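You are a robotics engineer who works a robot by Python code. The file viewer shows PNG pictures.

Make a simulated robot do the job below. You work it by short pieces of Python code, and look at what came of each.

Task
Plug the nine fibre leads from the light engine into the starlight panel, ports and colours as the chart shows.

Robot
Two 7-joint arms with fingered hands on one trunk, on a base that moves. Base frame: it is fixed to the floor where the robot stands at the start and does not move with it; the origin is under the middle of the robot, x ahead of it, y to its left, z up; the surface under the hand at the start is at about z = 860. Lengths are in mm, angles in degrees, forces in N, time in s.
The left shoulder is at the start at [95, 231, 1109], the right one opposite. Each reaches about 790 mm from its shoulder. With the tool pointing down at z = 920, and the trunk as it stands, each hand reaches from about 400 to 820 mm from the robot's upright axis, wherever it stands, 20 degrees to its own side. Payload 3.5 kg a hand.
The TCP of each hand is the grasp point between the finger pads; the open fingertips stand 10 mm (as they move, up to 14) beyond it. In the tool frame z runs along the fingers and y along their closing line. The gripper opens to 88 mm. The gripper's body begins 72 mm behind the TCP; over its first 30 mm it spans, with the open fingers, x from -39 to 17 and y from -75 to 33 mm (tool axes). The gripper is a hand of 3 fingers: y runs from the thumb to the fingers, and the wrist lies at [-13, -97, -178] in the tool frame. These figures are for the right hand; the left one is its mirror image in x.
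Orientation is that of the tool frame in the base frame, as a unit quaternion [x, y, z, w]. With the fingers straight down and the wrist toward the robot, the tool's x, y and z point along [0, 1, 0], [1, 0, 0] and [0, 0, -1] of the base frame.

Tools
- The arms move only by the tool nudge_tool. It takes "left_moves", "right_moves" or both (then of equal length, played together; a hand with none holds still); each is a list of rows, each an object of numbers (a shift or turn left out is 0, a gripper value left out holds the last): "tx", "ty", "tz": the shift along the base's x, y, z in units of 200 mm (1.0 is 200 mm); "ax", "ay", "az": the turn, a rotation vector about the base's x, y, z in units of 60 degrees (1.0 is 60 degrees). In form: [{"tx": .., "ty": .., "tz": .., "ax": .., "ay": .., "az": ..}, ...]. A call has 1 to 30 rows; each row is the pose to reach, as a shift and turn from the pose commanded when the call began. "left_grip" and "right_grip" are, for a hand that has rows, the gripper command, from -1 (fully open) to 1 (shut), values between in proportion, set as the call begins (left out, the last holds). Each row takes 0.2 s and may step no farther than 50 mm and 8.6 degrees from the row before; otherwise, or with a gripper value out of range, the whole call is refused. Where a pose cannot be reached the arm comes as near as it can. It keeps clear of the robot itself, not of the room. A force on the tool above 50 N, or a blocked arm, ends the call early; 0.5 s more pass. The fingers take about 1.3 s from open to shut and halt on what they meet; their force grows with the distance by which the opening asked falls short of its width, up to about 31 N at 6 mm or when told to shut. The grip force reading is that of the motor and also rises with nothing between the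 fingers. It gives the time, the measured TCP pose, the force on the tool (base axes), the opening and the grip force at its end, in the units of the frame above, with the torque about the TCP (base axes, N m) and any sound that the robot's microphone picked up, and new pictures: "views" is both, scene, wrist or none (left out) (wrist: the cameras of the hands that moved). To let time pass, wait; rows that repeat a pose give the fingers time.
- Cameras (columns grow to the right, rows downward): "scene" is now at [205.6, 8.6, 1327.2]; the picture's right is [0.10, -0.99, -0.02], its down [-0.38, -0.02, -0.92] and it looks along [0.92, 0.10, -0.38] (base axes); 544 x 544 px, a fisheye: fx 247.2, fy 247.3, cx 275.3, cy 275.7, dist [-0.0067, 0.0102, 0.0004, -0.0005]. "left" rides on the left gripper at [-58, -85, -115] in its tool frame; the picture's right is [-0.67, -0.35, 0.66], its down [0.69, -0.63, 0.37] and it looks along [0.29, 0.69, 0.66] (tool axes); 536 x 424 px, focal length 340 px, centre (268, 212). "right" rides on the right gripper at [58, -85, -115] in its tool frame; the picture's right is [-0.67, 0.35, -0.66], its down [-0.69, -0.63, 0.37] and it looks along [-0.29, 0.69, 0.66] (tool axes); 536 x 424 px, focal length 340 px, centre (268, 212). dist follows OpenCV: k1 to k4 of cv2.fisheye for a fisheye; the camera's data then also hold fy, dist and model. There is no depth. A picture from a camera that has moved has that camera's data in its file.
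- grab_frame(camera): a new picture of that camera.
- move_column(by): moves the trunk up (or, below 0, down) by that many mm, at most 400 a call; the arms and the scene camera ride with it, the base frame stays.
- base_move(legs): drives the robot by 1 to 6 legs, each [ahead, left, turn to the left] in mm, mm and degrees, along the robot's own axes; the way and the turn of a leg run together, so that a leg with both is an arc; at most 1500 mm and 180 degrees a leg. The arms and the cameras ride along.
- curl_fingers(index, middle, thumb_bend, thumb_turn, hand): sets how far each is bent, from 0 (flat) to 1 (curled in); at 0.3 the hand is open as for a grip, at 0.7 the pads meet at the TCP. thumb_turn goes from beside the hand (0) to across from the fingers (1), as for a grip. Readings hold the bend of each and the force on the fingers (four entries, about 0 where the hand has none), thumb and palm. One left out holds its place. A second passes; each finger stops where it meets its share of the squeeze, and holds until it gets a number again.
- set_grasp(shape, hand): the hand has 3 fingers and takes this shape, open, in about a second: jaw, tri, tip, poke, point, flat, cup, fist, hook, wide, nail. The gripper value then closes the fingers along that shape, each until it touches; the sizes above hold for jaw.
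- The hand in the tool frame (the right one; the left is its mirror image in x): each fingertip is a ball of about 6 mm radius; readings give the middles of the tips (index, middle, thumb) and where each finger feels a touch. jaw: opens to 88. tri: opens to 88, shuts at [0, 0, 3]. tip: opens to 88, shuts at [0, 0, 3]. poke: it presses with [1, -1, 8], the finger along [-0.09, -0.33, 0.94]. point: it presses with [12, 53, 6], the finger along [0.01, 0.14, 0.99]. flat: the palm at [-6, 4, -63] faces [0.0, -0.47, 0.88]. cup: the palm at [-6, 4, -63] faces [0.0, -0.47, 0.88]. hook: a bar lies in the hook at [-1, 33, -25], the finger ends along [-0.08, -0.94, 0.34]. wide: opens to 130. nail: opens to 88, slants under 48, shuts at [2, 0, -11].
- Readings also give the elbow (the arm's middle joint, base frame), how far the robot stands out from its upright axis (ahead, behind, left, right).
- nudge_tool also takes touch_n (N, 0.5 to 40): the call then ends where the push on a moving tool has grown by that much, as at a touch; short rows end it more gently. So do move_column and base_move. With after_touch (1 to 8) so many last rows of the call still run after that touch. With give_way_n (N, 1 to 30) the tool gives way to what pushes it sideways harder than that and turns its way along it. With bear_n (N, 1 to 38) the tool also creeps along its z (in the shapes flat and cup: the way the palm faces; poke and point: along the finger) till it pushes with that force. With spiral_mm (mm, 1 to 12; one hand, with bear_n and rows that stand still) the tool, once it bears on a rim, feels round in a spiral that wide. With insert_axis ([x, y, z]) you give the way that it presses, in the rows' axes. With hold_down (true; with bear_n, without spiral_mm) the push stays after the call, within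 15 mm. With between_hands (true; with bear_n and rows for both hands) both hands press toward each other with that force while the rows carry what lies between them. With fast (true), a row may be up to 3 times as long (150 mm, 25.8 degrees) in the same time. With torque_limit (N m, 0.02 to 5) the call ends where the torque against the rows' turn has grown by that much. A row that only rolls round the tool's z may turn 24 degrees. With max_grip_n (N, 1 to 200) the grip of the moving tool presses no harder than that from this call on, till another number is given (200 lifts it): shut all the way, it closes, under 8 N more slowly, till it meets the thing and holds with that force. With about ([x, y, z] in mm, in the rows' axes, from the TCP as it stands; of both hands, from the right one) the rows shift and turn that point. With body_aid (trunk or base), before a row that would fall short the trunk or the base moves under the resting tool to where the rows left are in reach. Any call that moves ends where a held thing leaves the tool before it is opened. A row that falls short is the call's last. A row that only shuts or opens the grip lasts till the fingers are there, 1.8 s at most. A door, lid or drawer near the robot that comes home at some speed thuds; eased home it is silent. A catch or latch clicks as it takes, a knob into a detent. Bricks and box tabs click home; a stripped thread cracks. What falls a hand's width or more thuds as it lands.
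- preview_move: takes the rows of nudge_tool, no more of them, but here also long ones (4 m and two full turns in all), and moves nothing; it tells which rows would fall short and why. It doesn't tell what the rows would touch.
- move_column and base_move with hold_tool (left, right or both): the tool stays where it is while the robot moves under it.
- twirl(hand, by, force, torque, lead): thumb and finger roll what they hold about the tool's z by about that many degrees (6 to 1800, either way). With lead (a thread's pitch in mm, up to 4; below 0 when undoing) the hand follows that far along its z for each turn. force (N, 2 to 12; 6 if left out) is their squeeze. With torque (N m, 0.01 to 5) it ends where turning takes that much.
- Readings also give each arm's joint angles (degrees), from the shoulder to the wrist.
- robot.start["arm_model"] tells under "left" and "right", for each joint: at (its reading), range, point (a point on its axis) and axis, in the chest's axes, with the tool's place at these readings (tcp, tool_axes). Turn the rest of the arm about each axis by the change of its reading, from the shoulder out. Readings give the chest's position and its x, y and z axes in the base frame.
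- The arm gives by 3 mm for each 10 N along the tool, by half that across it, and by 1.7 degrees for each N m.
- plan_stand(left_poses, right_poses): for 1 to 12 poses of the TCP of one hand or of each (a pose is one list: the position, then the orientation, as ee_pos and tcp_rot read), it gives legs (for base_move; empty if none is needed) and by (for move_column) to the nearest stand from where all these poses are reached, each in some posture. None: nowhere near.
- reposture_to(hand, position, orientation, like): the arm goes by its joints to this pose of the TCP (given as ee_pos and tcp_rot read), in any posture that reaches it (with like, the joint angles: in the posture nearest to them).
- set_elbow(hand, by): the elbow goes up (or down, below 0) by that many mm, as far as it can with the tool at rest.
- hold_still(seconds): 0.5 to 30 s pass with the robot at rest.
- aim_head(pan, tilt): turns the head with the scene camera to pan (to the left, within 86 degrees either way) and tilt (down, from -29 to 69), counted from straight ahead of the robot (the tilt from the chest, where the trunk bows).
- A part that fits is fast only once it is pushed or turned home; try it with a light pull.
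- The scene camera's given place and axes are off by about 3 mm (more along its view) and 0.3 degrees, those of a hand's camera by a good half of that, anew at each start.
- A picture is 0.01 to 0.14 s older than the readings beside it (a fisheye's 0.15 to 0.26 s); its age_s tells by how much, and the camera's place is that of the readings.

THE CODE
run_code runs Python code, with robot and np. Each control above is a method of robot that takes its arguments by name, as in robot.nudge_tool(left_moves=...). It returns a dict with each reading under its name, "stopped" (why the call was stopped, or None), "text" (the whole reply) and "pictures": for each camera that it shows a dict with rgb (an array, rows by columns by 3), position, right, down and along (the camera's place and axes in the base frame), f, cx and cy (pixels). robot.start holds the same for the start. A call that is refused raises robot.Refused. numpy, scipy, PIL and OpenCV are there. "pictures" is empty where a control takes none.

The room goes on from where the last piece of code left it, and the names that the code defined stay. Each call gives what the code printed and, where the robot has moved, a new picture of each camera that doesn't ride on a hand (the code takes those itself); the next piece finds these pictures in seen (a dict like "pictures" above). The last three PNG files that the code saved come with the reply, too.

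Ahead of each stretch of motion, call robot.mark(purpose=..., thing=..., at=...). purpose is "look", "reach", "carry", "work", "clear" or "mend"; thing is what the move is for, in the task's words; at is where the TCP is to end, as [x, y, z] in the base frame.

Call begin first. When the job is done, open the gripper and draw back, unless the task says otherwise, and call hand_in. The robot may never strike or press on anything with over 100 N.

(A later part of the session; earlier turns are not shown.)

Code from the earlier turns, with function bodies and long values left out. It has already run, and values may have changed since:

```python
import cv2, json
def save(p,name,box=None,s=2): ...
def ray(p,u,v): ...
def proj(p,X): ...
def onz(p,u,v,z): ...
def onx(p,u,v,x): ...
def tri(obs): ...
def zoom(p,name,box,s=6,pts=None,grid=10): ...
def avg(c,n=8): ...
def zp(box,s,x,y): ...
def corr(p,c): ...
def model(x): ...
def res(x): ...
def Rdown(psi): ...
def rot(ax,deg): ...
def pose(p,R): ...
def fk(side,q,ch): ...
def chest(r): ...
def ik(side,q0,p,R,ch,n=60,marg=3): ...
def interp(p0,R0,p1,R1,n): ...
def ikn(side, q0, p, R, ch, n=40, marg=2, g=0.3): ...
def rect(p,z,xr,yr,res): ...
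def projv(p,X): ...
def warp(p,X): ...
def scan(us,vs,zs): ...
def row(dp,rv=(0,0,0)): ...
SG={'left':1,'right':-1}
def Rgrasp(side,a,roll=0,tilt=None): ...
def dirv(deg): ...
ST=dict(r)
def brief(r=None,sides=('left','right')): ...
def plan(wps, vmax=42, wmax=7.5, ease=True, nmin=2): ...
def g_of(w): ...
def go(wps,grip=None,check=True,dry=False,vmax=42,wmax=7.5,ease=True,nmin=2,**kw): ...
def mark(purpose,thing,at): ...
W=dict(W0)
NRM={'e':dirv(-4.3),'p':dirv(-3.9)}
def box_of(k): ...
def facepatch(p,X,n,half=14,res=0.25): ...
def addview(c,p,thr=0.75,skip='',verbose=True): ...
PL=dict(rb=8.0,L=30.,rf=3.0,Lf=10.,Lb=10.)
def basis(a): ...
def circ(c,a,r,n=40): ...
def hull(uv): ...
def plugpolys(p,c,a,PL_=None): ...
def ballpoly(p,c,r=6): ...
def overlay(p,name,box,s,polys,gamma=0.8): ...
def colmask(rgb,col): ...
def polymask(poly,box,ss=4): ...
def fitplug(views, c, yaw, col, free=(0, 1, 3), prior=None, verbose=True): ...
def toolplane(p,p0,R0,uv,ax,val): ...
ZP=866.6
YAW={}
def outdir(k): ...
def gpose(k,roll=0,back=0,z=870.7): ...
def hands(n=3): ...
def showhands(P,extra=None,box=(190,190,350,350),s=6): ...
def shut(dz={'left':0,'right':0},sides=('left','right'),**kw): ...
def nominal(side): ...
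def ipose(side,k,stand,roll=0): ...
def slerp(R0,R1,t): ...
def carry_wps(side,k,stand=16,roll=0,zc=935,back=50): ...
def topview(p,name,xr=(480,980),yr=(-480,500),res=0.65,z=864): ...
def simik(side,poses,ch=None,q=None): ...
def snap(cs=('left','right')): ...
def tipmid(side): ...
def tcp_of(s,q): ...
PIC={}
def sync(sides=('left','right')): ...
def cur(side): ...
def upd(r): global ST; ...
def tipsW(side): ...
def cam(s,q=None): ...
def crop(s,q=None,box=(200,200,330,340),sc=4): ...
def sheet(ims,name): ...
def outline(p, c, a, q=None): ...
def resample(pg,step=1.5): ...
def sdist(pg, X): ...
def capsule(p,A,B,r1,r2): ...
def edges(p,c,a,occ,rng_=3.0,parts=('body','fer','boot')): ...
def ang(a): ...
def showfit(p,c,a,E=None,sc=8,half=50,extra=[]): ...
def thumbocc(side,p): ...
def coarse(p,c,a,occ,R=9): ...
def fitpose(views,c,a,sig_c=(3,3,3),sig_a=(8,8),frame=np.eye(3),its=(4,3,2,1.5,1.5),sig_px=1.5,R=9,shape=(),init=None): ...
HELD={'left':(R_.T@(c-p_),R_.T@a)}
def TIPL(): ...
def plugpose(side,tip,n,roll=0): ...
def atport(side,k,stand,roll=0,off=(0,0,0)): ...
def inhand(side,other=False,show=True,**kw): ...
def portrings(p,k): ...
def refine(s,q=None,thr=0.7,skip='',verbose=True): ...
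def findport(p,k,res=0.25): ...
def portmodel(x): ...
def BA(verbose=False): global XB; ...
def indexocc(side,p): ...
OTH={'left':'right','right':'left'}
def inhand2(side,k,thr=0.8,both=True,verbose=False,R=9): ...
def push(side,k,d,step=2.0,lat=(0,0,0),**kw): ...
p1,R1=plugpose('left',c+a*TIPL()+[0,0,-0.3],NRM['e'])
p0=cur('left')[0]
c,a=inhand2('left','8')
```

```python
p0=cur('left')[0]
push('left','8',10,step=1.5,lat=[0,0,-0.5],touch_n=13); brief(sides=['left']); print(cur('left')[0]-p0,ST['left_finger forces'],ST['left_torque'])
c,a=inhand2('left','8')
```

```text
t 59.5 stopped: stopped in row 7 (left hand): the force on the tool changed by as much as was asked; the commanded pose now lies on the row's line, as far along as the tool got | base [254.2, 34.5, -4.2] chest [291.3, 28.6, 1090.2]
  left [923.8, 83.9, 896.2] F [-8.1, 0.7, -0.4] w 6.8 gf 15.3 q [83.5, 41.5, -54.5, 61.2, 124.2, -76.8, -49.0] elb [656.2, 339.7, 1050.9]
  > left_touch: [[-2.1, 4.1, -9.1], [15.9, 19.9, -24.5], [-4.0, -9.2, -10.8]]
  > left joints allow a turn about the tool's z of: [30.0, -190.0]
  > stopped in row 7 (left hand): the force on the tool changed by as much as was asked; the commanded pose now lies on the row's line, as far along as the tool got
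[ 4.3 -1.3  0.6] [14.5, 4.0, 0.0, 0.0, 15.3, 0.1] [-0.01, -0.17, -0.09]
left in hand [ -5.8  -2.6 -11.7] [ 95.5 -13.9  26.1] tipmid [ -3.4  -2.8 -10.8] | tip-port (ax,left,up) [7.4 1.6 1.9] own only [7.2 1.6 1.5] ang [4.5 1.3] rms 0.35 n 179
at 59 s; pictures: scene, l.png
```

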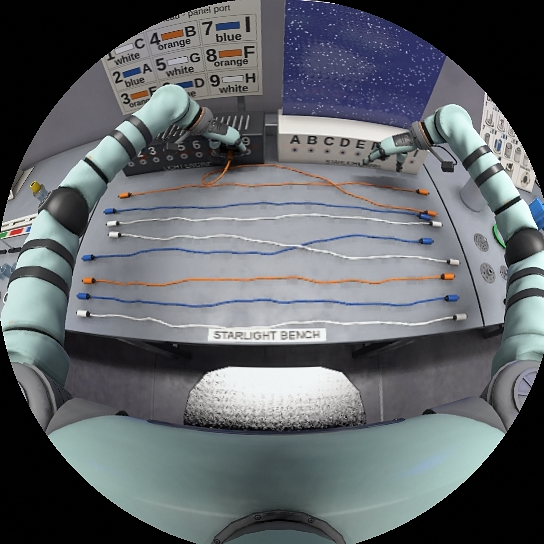

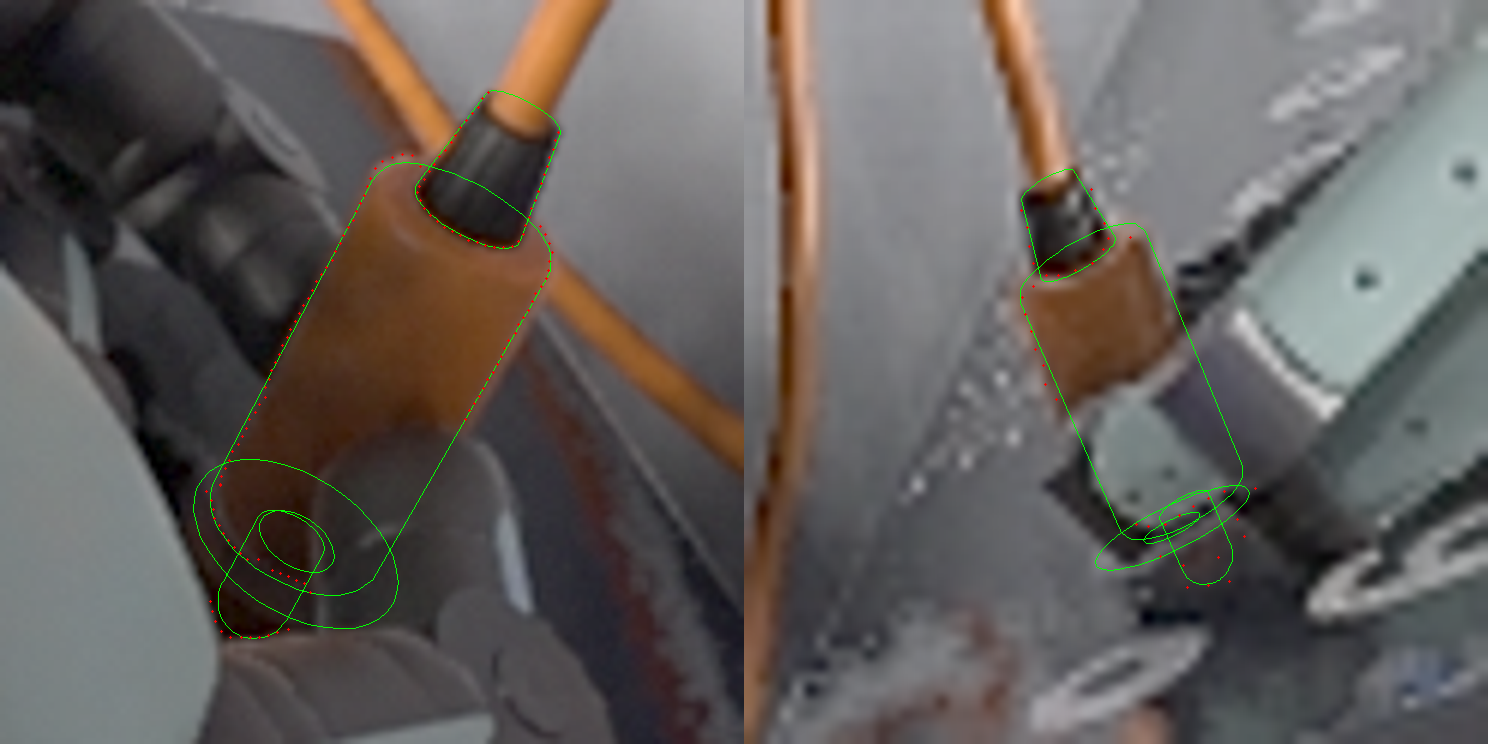

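```python
def pinchpose(side,X,n,tilt,roll=0,tm=None):
    R=Rgrasp(side,n,roll,tilt); tm=np.array([-SG[side]*2.5,-2.3,-10.6]) if tm is None else tm
    return X-R@tm,R
n=NRM['e']; X=W['8']-n*(2.0+PL['L']/2+4.0)+[0,0,0.3]
p1,R1=pinchpose('left',X,n,26); print(p1-cur('left')[0])
mark('mend','orange plug in engine port 8',p1)
p_,R_=cur('left')
go({'left':[(p_-n*1.0,R_),(p1,R1)]},grip=18,vmax=3,wmax=4,check=False); brief(sides=['left']); print(tipsW('left'),ST['left_fingertips'])
def seated(side,k,depth=8,R=9,both=True):
    n=NRM[box_of(k)]; p,_=refine(side,thr=0.8,verbose=False); occ=thumbocc(side,p); c0=W[k]+n*(depth-TIPL())
    fr=np.array([n,[-n[1],n[0],0],[0,0,1]]).T; Lf=PL['Lf']; views=[(p,occ)]
    po,_=refine(OTH[side],thr=0.8,verbose=False); uv=proj(po,c0); vis=both and 12<uv[0]<524 and 12<uv[1]<412
    if vis: views.append((po,indexocc(side,po)))
    PL['Lf']=1.0
    try: c,a,E,s=fitpose(views,c0,n,sig_c=(3,0.6,0.6),sig_a=(2,2),frame=fr,R=R)
    finally: PL['Lf']=Lf
    d=fr.T@(c+a*PL['L']/2-W[k]); print(k,'front face - port (ax,left,up)',d,'ang',ang(a)-ang(n),'rms %.2f n %d'%(s['rms'],s['n']))
    ims=[showfit(p,c,a,E[0],sc=6,half=62,extra=portrings(p,k))]
    if vis: ims.append(showfit(po,c,a,E[1],sc=12,half=31,extra=portrings(po,k)))
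    sheet(ims,side[0]+'.png'); return c,a
def edges(p,c,a,occ,rng_=3.0,_e=edges):
    return _e(p,c,a,occ,rng_,parts=('body','boot') if PL['Lf']<2 else ('body','fer','boot'))
c,a=seated('left','8',7)
```

```text
[-6.4  1.6  0.1]
t 60.7 stopped: None | base [254.1, 34.5, -4.2] chest [292.6, 28.1, 1090.6]
  left [916.9, 86.1, 895.2] F [-0.1, 0.4, -0.7] w 19.0 gf 0.0 q [78.7, 47.8, -54.4, 77.0, 110.2, -62.9, -43.8] elb [642.0, 377.1, 1042.1]
  > left joints allow a turn about the tool's z of: [200.0, -190.0]
[[910.2  72.8 904.1]
 [905.1  91.8 941. ]
 [912.2 104.9 906.1]] [[-3.0, 15.0, -9.8], [7.0, -3.3, -46.0], [-2.4, -17.2, -12.0]]
8 front face - port (ax,left,up) [-1.6  0.3 -0.1] ang [1.  0.9] rms 0.39 n 158
at 61 s; pictures: scene, l.png
```

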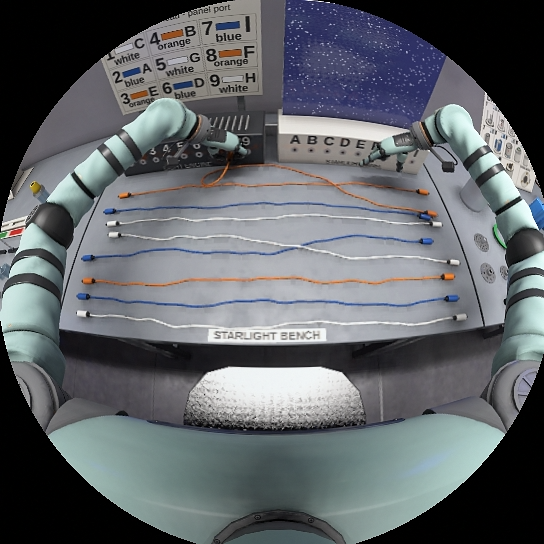

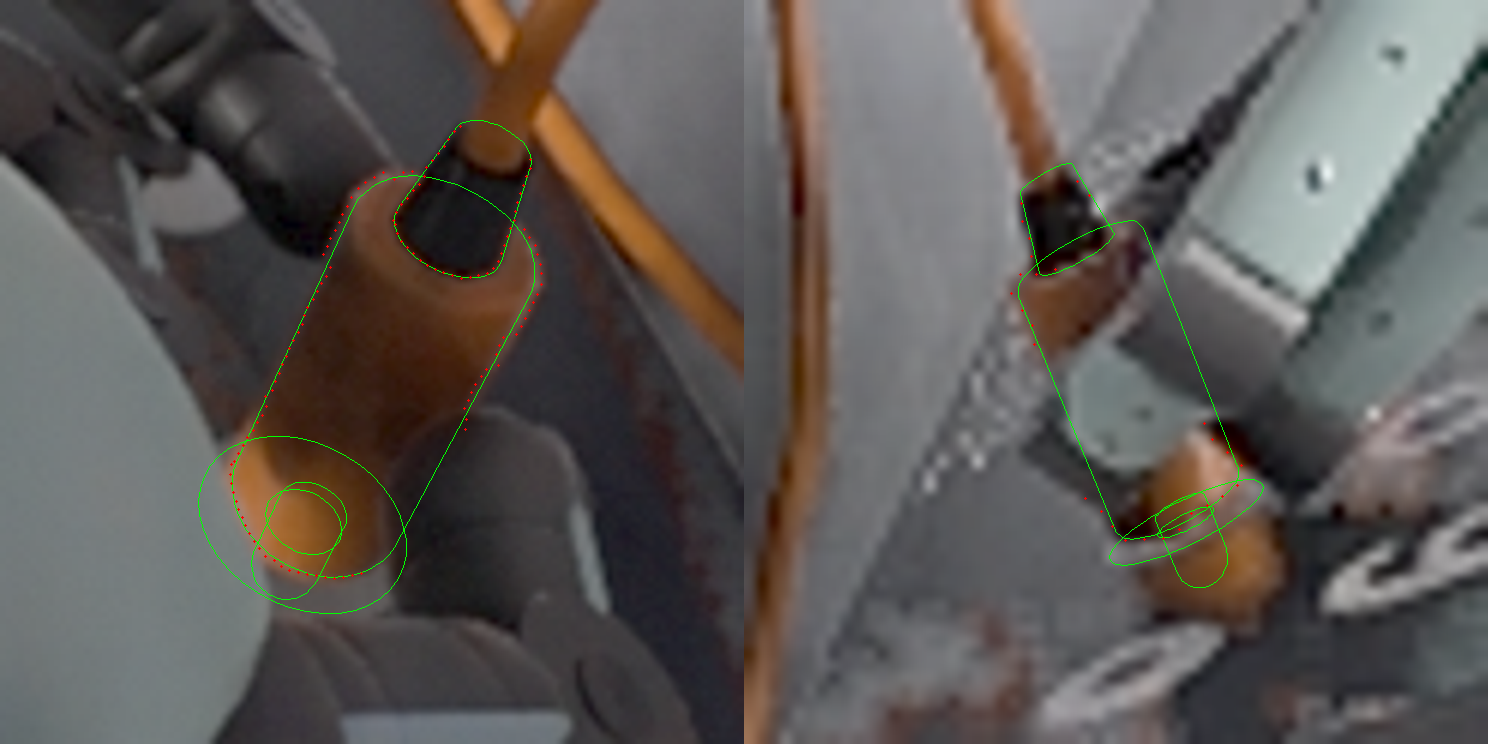

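```python
upd(robot.nudge_tool(left_moves=[row([0,0,0])]*3,left_grip=1,max_grip_n=20)); brief(sides=['left']); print(ST['left_fingertips'],ST['left_finger forces'])
mark('work','orange plug into engine port 8',cur('left')[0]+3*n)
p0=cur('left')[0]
push('left','8',8,step=1.0,touch_n=16); brief(sides=['left']); print(cur('left')[0]-p0,ST['left_finger forces'],ST['left_torque'])
c,a=seated('left','8',8.5)
```

```text
t 62.1 stopped: None | base [254.1, 34.5, -4.2] chest [292.8, 28.2, 1090.6]
  left [917.2, 86.5, 895.6] F [-0.3, 1.1, 0.7] w 8.0 gf 19.9 q [78.7, 47.8, -54.4, 76.9, 110.4, -63.0, -43.9] elb [642.0, 377.1, 1042.1]
  > left_mean force: [0.36, 0.5, -0.09]
  > left_touch: [[-3.3, 5.1, -10.2], -, [-1.8, -7.7, -10.8]]
  > right_mean force: [-0.03, -0.09, 0.03]
  > left joints allow a turn about the tool's z of: [200.0, -190.0]
[[-4.2, 9.0, -11.1], [7.0, -3.3, -46.0], [-2.0, -12.5, -12.2]] [16.3, 0.0, 0.0, 0.0, 16.5, 0.0]
t 64.0 stopped: None | base [254.0, 34.5, -4.2] chest [290.6, 28.7, 1090.8]
  left [922.7, 84.9, 897.9] F [-13.6, 0.8, -0.3] w 8.5 gf 20.2 q [79.1, 46.6, -54.1, 74.3, 111.2, -63.7, -45.6] elb [645.5, 370.9, 1041.1]
  > left_touch: [[-3.3, 4.9, -9.2], -, [-3.7, -8.7, -11.2]]
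  > left joints allow a turn about the tool's z of: [70.0, -200.0]
  > heard: snap
[ 5.  -1.6 -0.2] [19.1, 0.0, 0.0, 0.1, 18.2, 0.0] [0.01, -0.12, -0.02]
8 front face - port (ax,left,up) [0. 0. 1.] ang [2. 1.] rms 0.37 n 155
at 64 s; pictures: scene, l.png
```

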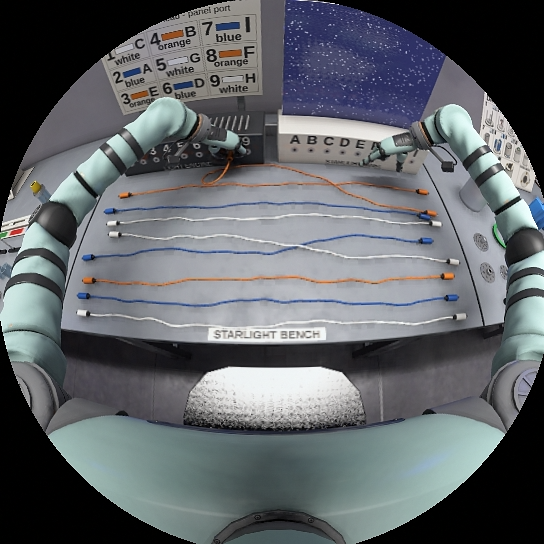

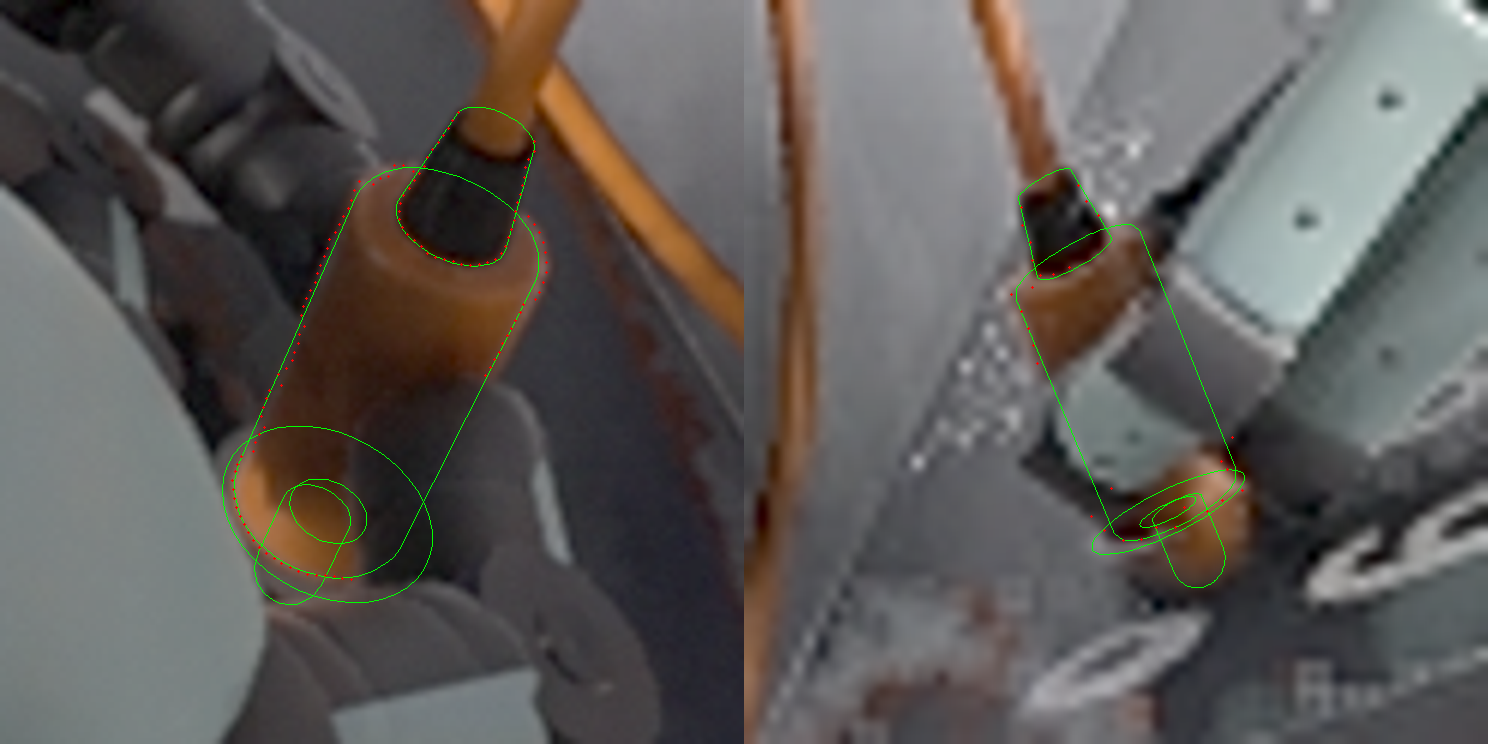

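```python
p0=cur('left')[0]
upd(robot.nudge_tool(left_moves=[row(-n*d) for d in (3,6,7.3,7.3,7.3)])); brief(sides=['left']); print(cur('left')[0]-p0)
c,a=seated('left','8',8.5)
```

```text
t 65.1 stopped: None | base [254.3, 34.5, -4.2] chest [294.2, 30.1, 1090.2]
  left [921.4, 85.1, 895.7] F [0.6, 0.0, 0.6] w 7.6 gf 19.9 q [78.8, 47.3, -54.2, 76.0, 110.5, -63.3, -44.4] elb [643.5, 375.9, 1042.2]
  > left_mean force: [-0.3, 0.58, 0.4]
  > left_touch: [[-2.3, 5.1, -8.5], -, [-3.2, -8.0, -11.5]]
  > right_mean force: [0.15, -0.02, -0.13]
  > left joints allow a turn about the tool's z of: [200.0, -190.0]
[-2.1  0.3 -0.6]
8 front face - port (ax,left,up) [-0.1 -0.1  0.8] ang [1.9 0.8] rms 0.36 n 149
at 65 s; pictures: scene, l.png
```

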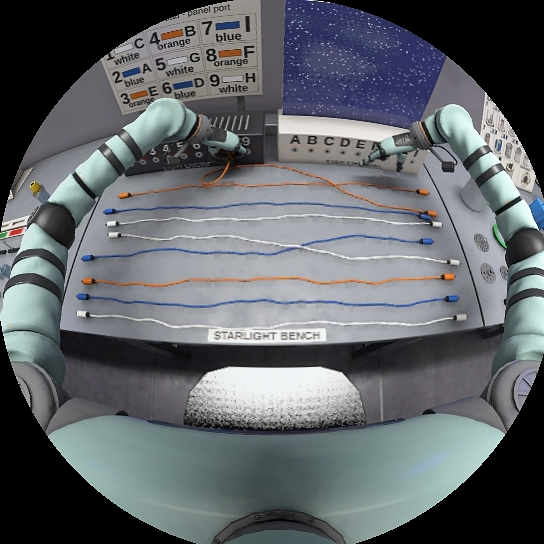

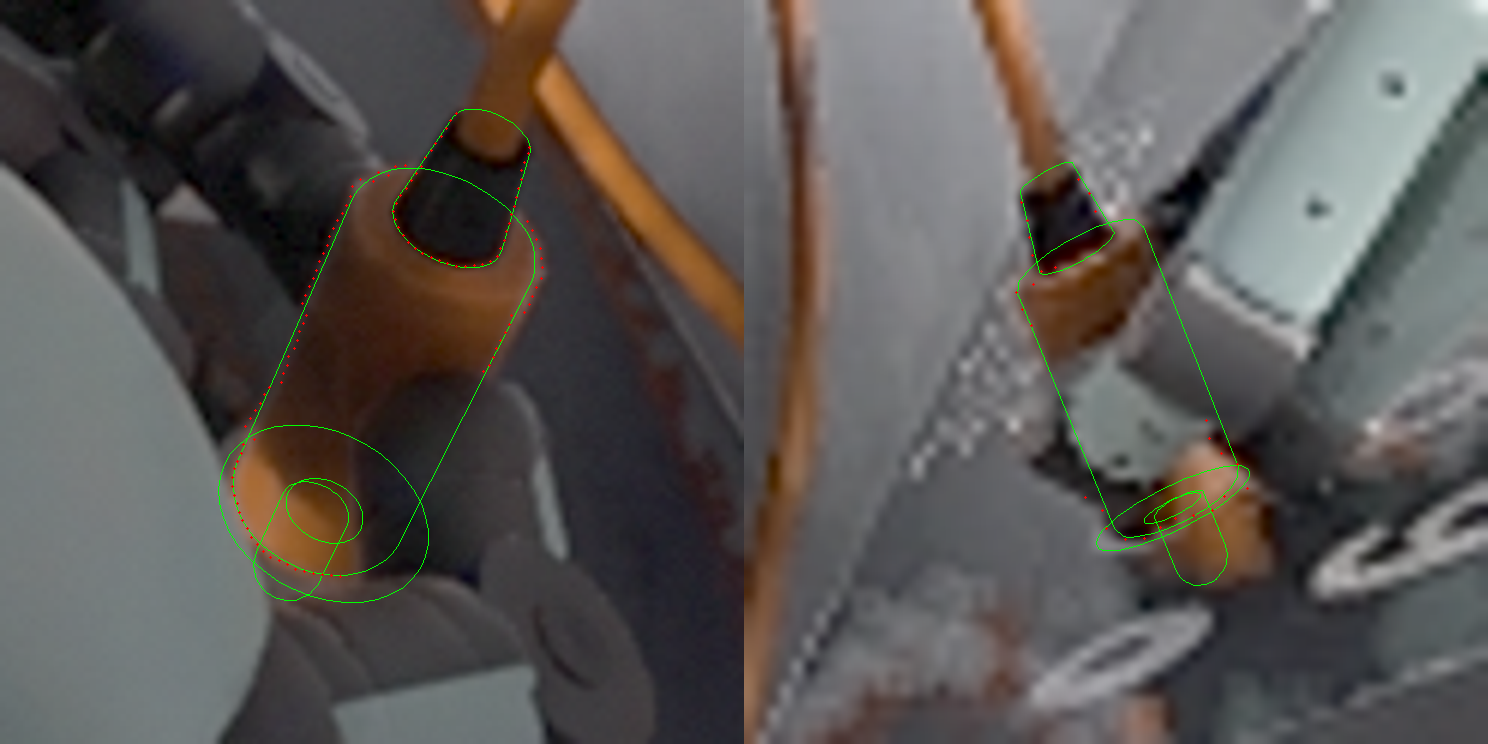

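```python
upd(robot.nudge_tool(left_moves=[row(-n*d) for d in (2,2,2)])); brief(sides=['left'])
c,a=seated('left','8',8.5)
```

```text
t 65.8 stopped: None | base [254.2, 34.5, -4.2] chest [294.8, 29.9, 1090.9]
  left [920.6, 85.6, 896.9] F [6.1, 0.4, -0.2] w 6.9 gf 19.8 q [78.7, 47.7, -54.2, 76.8, 110.4, -63.3, -43.9] elb [644.3, 377.2, 1041.2]
  > left_mean force: [5.09, 0.32, 0.01]
  > left_touch: [[-2.1, 6.0, -9.2], -, [-1.5, -8.6, -11.1]]
  > right_mean force: [-0.26, 0.25, 0.28]
  > left joints allow a turn about the tool's z of: [200.0, -190.0]
8 front face - port (ax,left,up) [-0.   0.   0.9] ang [0.9 0.7] rms 0.37 n 145
at 66 s; pictures: scene, l.png
```

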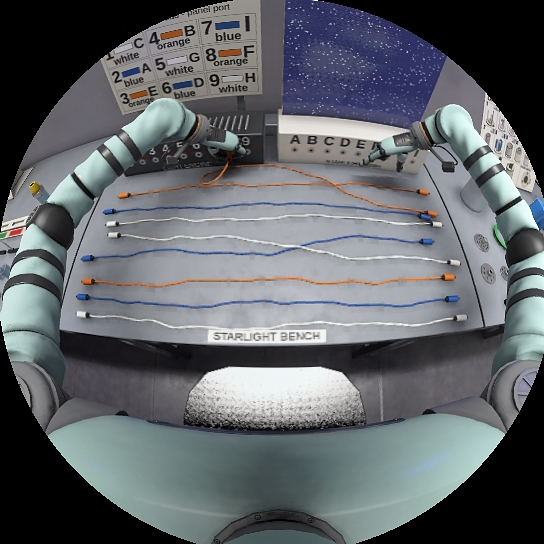

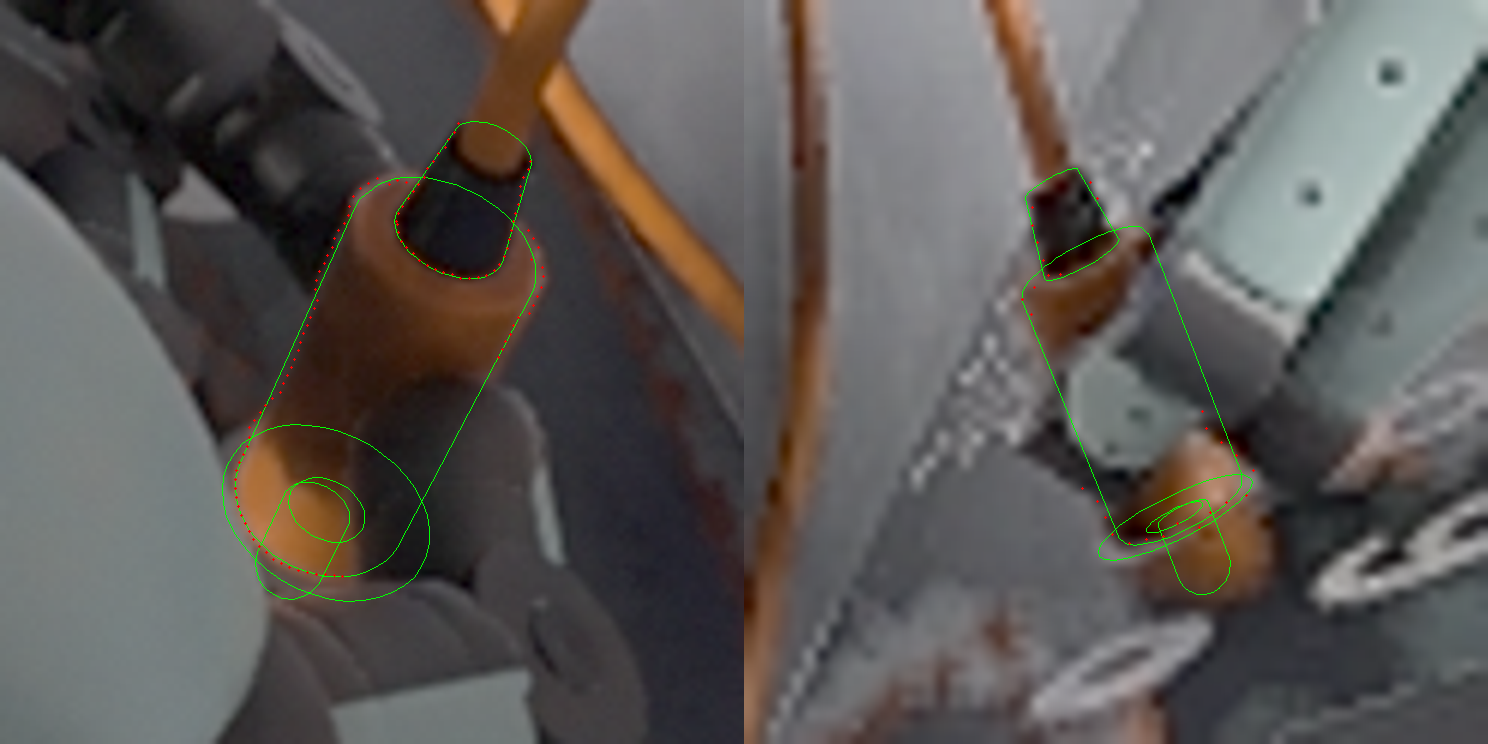

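```python
TILT=25
pl0,Rl0=cur('left'); pr0,Rr0_=cur('right')
W['r0']=np.array([753,-401,ZP]); YAW['r0']=-96
pr1,Rr1=pinchpose('right',W['r0']+[5,0,36],dirv(-94),25)
mark('mend','orange fibre lead, panel end',pr1)
go({'left':[(pl0+[0,0,1],Rl0),(pl0+[-4,0,18],Rl0),(pl0+[-10,0,30],Rl0)],'right':[(pr0+[-15,-8,8],slerp(Rr0_,Rr1,.12)),(pr0*.4+pr1*.6+[0,0,20],slerp(Rr0_,Rr1,.65)),(pr1,Rr1)]},grip=24); brief(); print(ST['right_fingertips'])
def lying(side,k,c0=None,yaw=None,R=12,occ=None):
    p=cam(side); occ=thumbocc(side,p) if occ is None else occ
    c,a,E,s=fitpose([(p,occ)],np.r_[(W[k] if c0 is None else c0)[:2],ZP],dirv(YAW[k] if yaw is None else yaw),sig_c=(5,5,.1),sig_a=(8,.5),R=R)
    W[k]=c; YAW[k]=ang(a)[0]; print(k,c,ang(a),'rms %.2f n %d'%(s['rms'],s['n'])); return showfit(p,c,a,E[0],sc=4,half=95,extra=[ballpoly(p,t) for t in tipsW(side)[[0,2]]])
sheet([lying('right','r0')],'r.png'); save(PIC['left'],'l.png')
```

```text
t 69.8 stopped: None | base [254.1, 34.5, -4.2] chest [291.4, 29.0, 1091.7]
  left [907.6, 86.1, 926.7] F [-0.2, -0.2, -0.1] w 24.3 gf 0.0 q [80.8, 50.3, -53.8, 80.8, 111.6, -65.5, -39.4] elb [639.5, 387.3, 1058.5]
  right [760.3, -409.1, 895.3] F [0.6, 0.0, 0.7] w 24.2 gf 0.2 q [57.2, 87.1, -48.4, 116.6, 70.6, -86.9, 69.9] elb [424.3, -498.5, 1097.3]
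  > left joints allow a turn about the tool's z of: [200.0, -190.0]
  > right joints allow a turn about the tool's z of: [60.0, -140.0]
[[2.2, 18.1, -10.4], [-7.0, -3.2, -39.8], [1.0, -19.3, -11.0]]
r0 [ 753.5 -396.9  866.6] [-100.3    0.1] rms 0.33 n 158
at 70 s; pictures: scene, r.png, l.png
```

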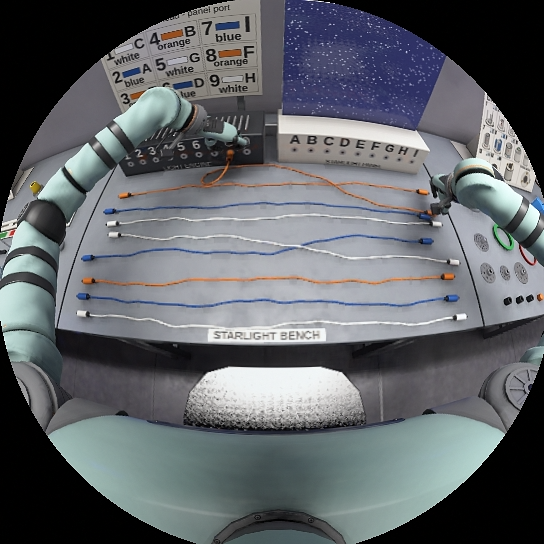

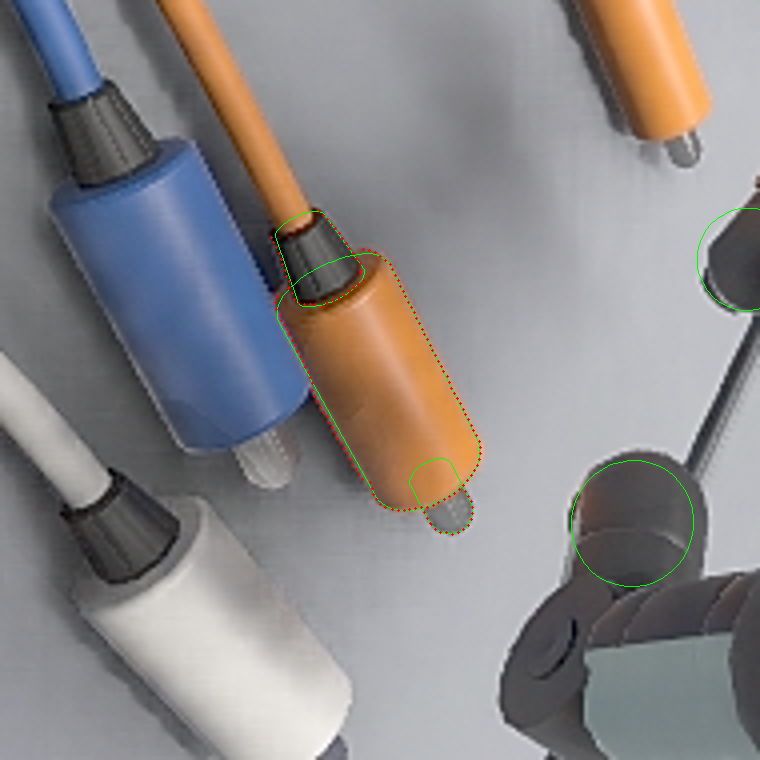

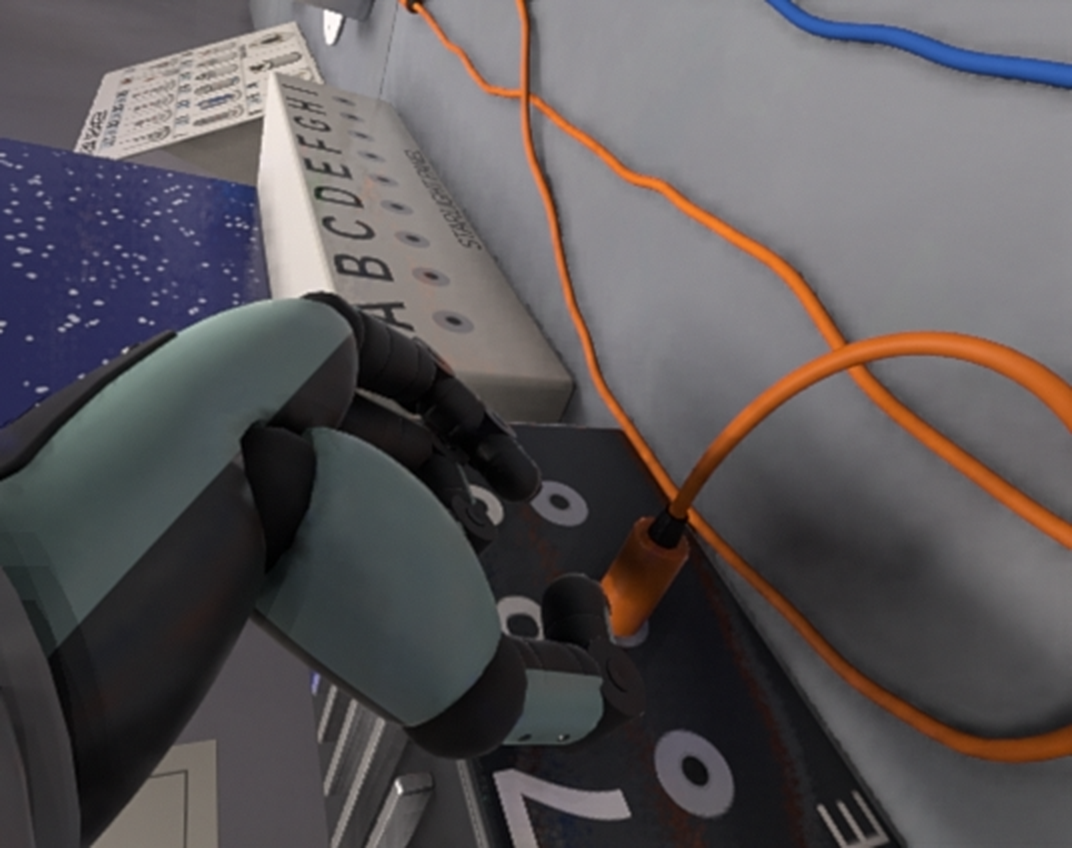

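```python
addview('left',PIC['left'],thr=0.8,skip='89')
lying('right','r2',np.array([741,-372,ZP]),-100); lying('right','r3',np.array([722,-399,ZP]),-92)
Rk=Rgrasp('right',dirv(-92),-6,25); th=np.array(ST['right_fingertips'][2])
T1=np.array([741.0,-400.5,876]); T2=T1+[28,0,-1.5]
wp={'right':[(T1+[0,0,8]-Rk@th,Rk),(T1-Rk@th,Rk),(T1+[12,0,-.5]-Rk@th,Rk),(T2-Rk@th,Rk)]}
mark('mend','orange fibre lead, panel end',wp['right'][-1][0])
go(wp,vmax=9); brief(sides=['right']); print(tipsW('right'))
sheet([lying('right','r0',np.array([780,-397,ZP]),-88,R=14)],'r.png')
```

```text
left 7 0.89 [-0.1 -0.9 -0.5]; left A 0.97 [-0.1 -0.8 -0. ]; left B 0.97 [-0.  -0.6  0.1]; left C 0.97 [-0.  -0.5  0.1]; left D 0.96 [-0.  -0.3  0. ]; left E 0.96 [0.  0.2 0.4]; left F 0.96 [0.  0.5 0.4]; left G 0.92 [0.1 1.  0.4]; left H 0.92 [0.1 1.4 1.1]; left I 0.93 [0.1 1.9 0.7]; left 7ABCDEFGHI
r2 [ 742.2 -369.8  866.6] [-104.5    0.2] rms 0.44 n 189
r3 [ 720.4 -397.6  866.6] [-92.9  -0.4] rms 0.50 n 149
t 71.8 stopped: None | base [254.1, 34.5, -4.2] chest [291.6, 29.1, 1091.7]
  right [785.5, -405.1, 863.0] F [-0.3, -1.0, -0.8] w 24.1 gf 0.0 q [59.9, 78.5, -50.8, 105.9, 73.3, -88.6, 61.7] elb [457.5, -484.1, 1066.6]
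  > right joints allow a turn about the tool's z of: [70.0, -140.0]
[[ 805.  -399.6  869.3]
 [ 787.3 -394.8  901.9]
 [ 768.  -399.1  874.4]]
r0 [ 780.1 -399.7  866.6] [-81.8  -0. ] rms 0.43 n 115
at 72 s; pictures: scene, r.png
```

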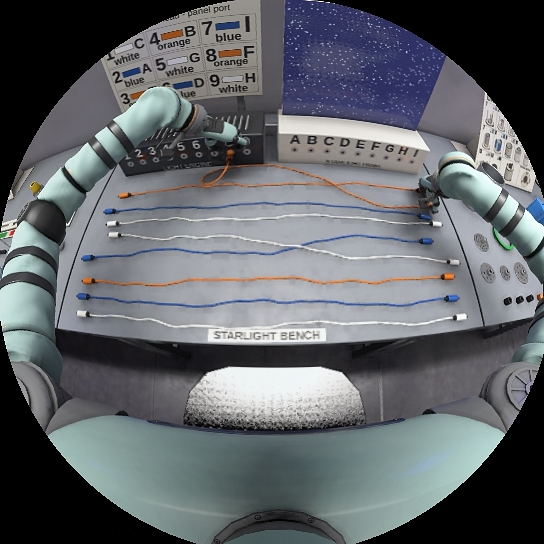

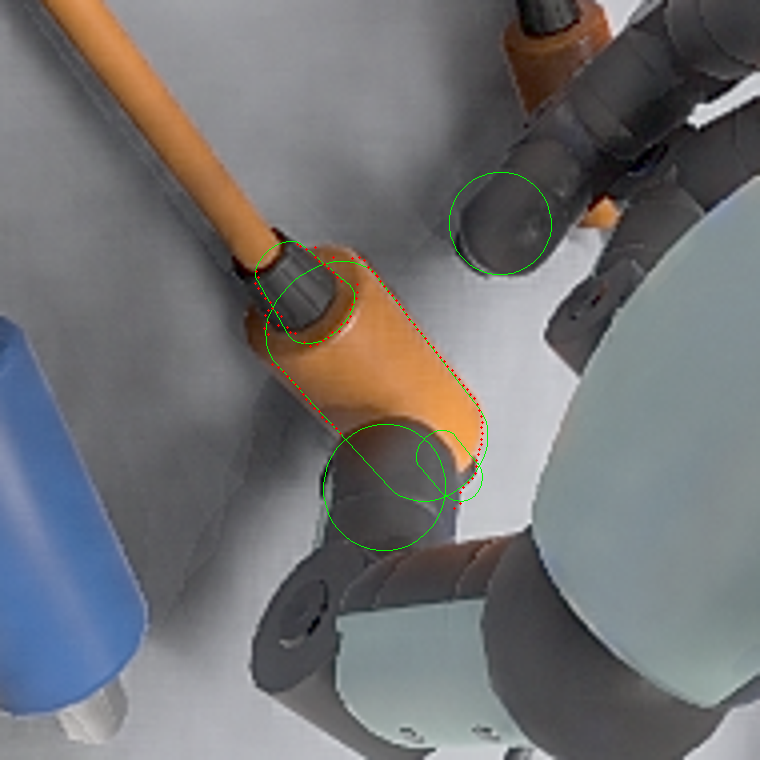

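```python
im=lying('right','r0',np.array([779.7,-396.8,ZP]),-82,R=3)
BACK=4.0
def grasp_pose(side,k,z=867.6,side_off=0,roll=0):
    a=dirv(YAW[k]); X=W[k]-BACK*a; X[2]=z; R=Rgrasp(side,a,roll,TILT); X=X+side_off*R[:,1]*[1,1,0]
    return X-R@np.array([-SG[side]*2.0,-0.7,-10.7]),R
def pinch(sides,N=15):
    for s in sides:
        upd(robot.nudge_tool(**{s+'_moves':[row([0,0,0])]*3,s+'_grip':1},max_grip_n=N,bear_n=2.5,insert_axis=[0,0,-1])); brief(sides=[s]); print(tipsW(s)[[0,2]])
g=grasp_pose('right','r0',side_off=3)
mark('mend','orange fibre lead, panel end',g[0])
go({'right':[g]},vmax=5,wmax=5,check=False); brief(sides=['right']); print(tipsW('right')[[0,2]])
im2=lying('right','r0',R=3)
pinch(['right'])
p_,R_=cur('right'); HELD['right']=(R_.T@(W['r0']-p_),R_.T@dirv(YAW['r0'])); print(HELD['right'])
c,a,E=inhand('right'); sheet([im2,showfit(cam('right'),c,a,E)],'r.png')
```

```text
r0 [ 779.6 -396.9  866.6] [-79.5   0.2] rms 0.37 n 130
t 73.2 stopped: None | base [254.1, 34.5, -4.2] chest [291.5, 29.0, 1091.7]
  right [783.3, -398.9, 858.1] F [-0.3, 0.1, 0.3] w 24.1 gf 0.0 q [52.4, 83.9, -47.9, 111.7, 62.9, -70.0, 51.3] elb [428.2, -495.7, 1075.0]
  > right joints allow a turn about the tool's z of: [80.0, -270.0]
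[[ 799.4 -390.2  867.3]
 [ 762.7 -397.7  868.3]]
r0 [ 778.  -398.4  866.6] [-81.3   0.1] rms 0.32 n 114
t 75.4 stopped: None | base [254.1, 34.5, -4.2] chest [291.3, 29.1, 1091.7]
  right [783.4, -398.8, 858.5] F [-0.3, -0.6, 2.8] w 8.5 gf 15.5 q [52.4, 83.9, -47.9, 111.7, 63.0, -70.0, 51.4] elb [428.2, -495.7, 1075.0]
  > left_mean force: [0.18, -0.05, -0.04]
  > right_mean force: [0.92, -1.26, 5.32]
  > right_touch: [[6.0, 5.9, -9.5], -, [2.1, -8.4, -12.4]]
  > right joints allow a turn about the tool's z of: [80.0, -270.0]
[[ 788.2 -388.1  866.7]
 [ 769.7 -396.5  869.7]]
(array([-1.2, -4.5, -7.6]), array([-0.9, -0. ,  0.4]))
right in hand [ -1.   -3.3 -10.7] [-90.4   7.2  42.1] tipmid [  3.5  -2.5 -11.6] | tip [ 784.6 -419.   869.3] dir [-75.7  -0. ] rms 0.42 n 101
at 75 s; pictures: scene, r.png
```

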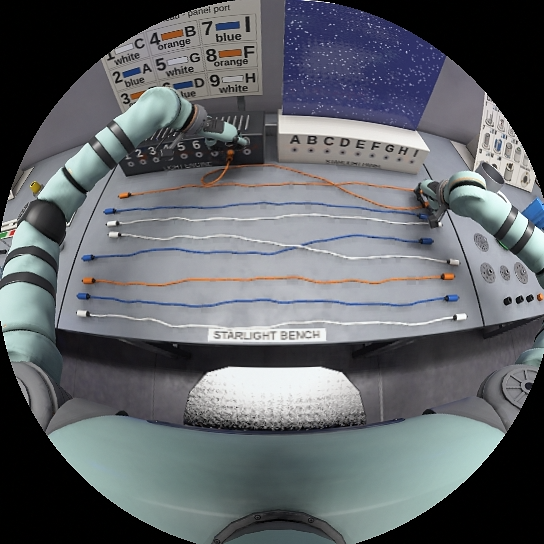

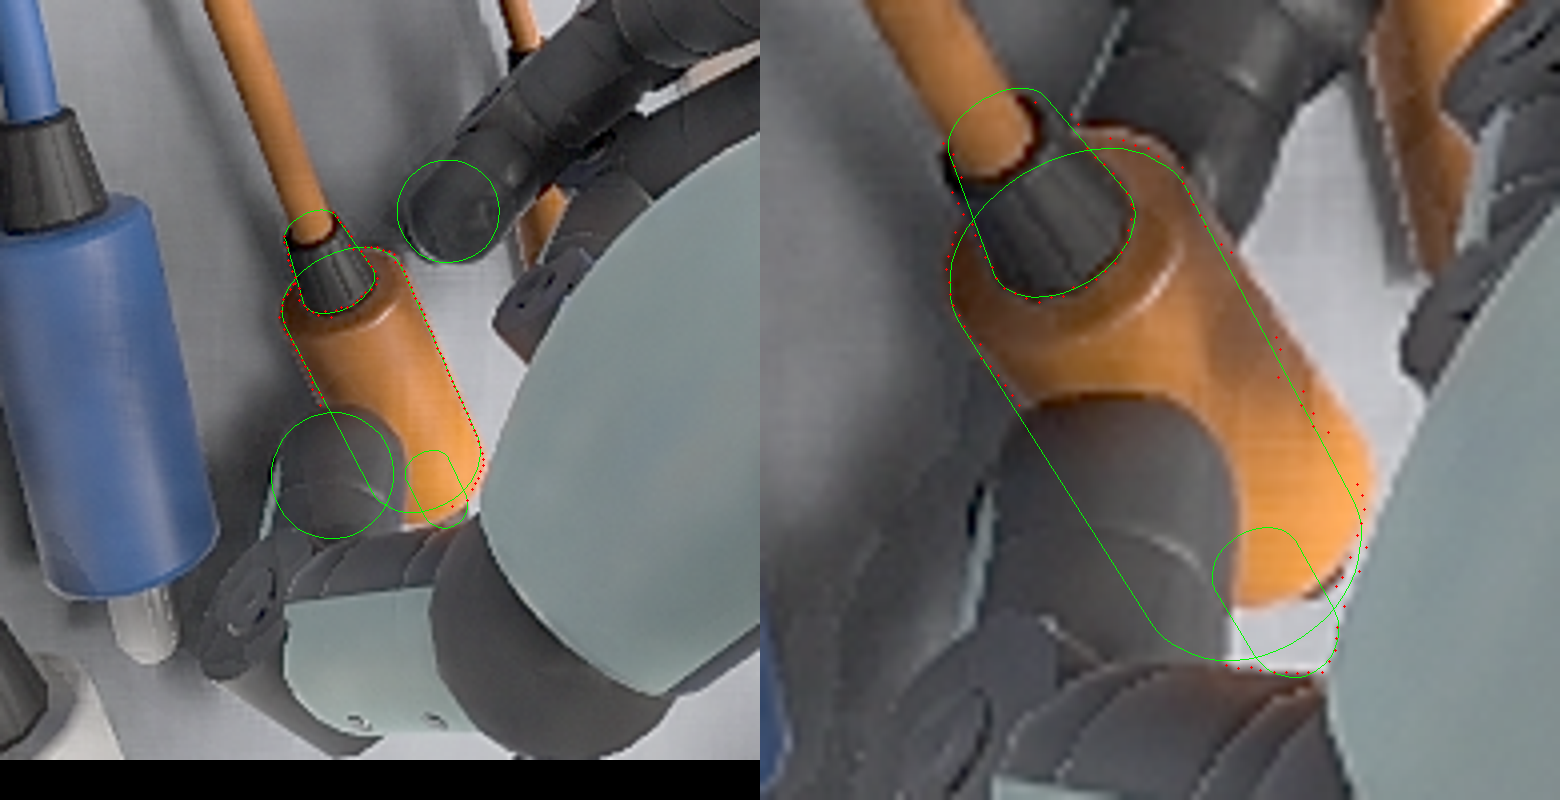

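```python
def escore(p,c,a,occ):
    O=outline(p,c,a); img=np.sqrt(p['rgb'].astype(np.float32)/255); X=[];N=[]
    for k in (('body','boot') if PL['Lf']<2 else ('body','boot','fer')):
        x,n=resample(O[k],1.0); ok=sdist(O['boot' if k=='body' else 'body'],x)>0.5 if k!='boot' else np.ones(len(x),bool)
        for o in occ: ok&=sdist(o,x)>1
        X.append(x[ok]);N.append(n[ok])
    X=np.vstack(X);N=np.vstack(N)
    g=lambda Q:cv2.remap(img,Q[None,:,0].astype(np.float32),Q[None,:,1].astype(np.float32),cv2.INTER_LINEAR)[0]
    D=g(X+N*1.0)-g(X-N*1.0); Dm=D.mean(1,keepdims=True); G=np.sqrt(Dm[:,0]**2+4*((D-Dm)**2).mean(1))
    return np.minimum(G,0.12).sum()/(len(G)+20)/0.12
def multifit(views,c,a,dy=(-12,-6,0,6,12),dp=(-6,0,6),R=8,**kw):
    a0,u,v=basis(a); p,occ=views[0]; cand=[]
    for y_ in dy:
        for p_ in dp:
            aa=a0+u*np.tan(np.radians(y_))+v*np.tan(np.radians(p_)); aa/=np.linalg.norm(aa)
            cc=coarse(p,np.asarray(c,float),aa,occ,R); cand.append((escore(p,cc,aa,occ),cc,aa))
    cand.sort(key=lambda t:-t[0]); best=None
    for sc,cc,aa in cand[:4]:
        f=fitpose(views[:1],c,a,R=0,init=(cc,aa),its=(3,2,1.5,1.5),**kw); sc=escore(p,f[0],f[1],occ)
        if best is None or sc>best[0]: best=(sc,f)
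    best[1][3]['score']=best[0]; return best[1]
def inhand(side,verbose=True,wide=True,p=None):
    p=p or cam(side); occ=thumbocc(side,p); p_,R_=cur(side); ct,at=HELD[side]
    ct=ct.copy(); ct[1]=tipmid(side)[1]-4*0; 
    ct[1]+=at[1]*((ct-tipmid(side))@at)
    c,a,E,s=multifit([(p,occ)],p_+R_@ct,R_@at,dy=(-12,-6,0,6,12) if wide else (-5,0,5),sig_c=(3,0.6,2.5),sig_a=(10,8),frame=R_)
    HELD[side]=(R_.T@(c-p_),R_.T@a); tip=c+a*TIPL(); d=HELD[side][0]-tipmid(side); at=HELD[side][1]
    if verbose: print(side,'in hand',HELD[side][0],'yaw %.1f tilt %.1f'%(np.degrees(np.arcsin(at[1])),np.degrees(np.arctan2(at[2],abs(at[0])))),'ahead of pinch %.1f below %.1f'%(d@at,(d-(d@at)*at)[2]),'| tip',tip,'dir',ang(a),'rms %.2f n %d score %.2f'%(s['rms'],s['n'],s['score']))
    return c,a,E[0]
mark('carry','orange fibre lead to panel port F',atport('right','F',10)[0])
upd(robot.nudge_tool(right_moves=[row([0,0,5]),row([0,0,13])])); brief(sides=['right']); print(ST['right_fingertips'])
import time; t0=time.time()
c,a,E=inhand('right'); print(time.time()-t0); sheet([showfit(cam('right'),c,a,E)],'r.png')
```

```text
t 76.2 stopped: None | base [254.1, 34.5, -4.2] chest [291.4, 29.1, 1091.8]
  right [783.3, -399.7, 871.0] F [-0.4, 0.2, 0.9] w 7.9 gf 15.0 q [53.4, 84.9, -47.4, 112.1, 65.0, -70.9, 50.8] elb [426.0, -494.7, 1078.7]
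  > right_touch: [[6.6, 4.5, -10.8], -, [3.2, -8.4, -12.1]]
  > right joints allow a turn about the tool's z of: [80.0, -270.0]
[[6.6, 8.1, -11.7], [-6.8, -1.9, -50.6], [2.8, -12.9, -12.0]]
right in hand [  0.9  -2.1 -10.9] yaw 8.1 tilt 27.4 ahead of pinch 3.9 below -0.8 | tip [ 786.3 -416.7  879. ] dir [-71.6  -2.4] rms 0.28 n 125 score 0.86
5.048442602157593
at 76 s; pictures: scene, r.png
```

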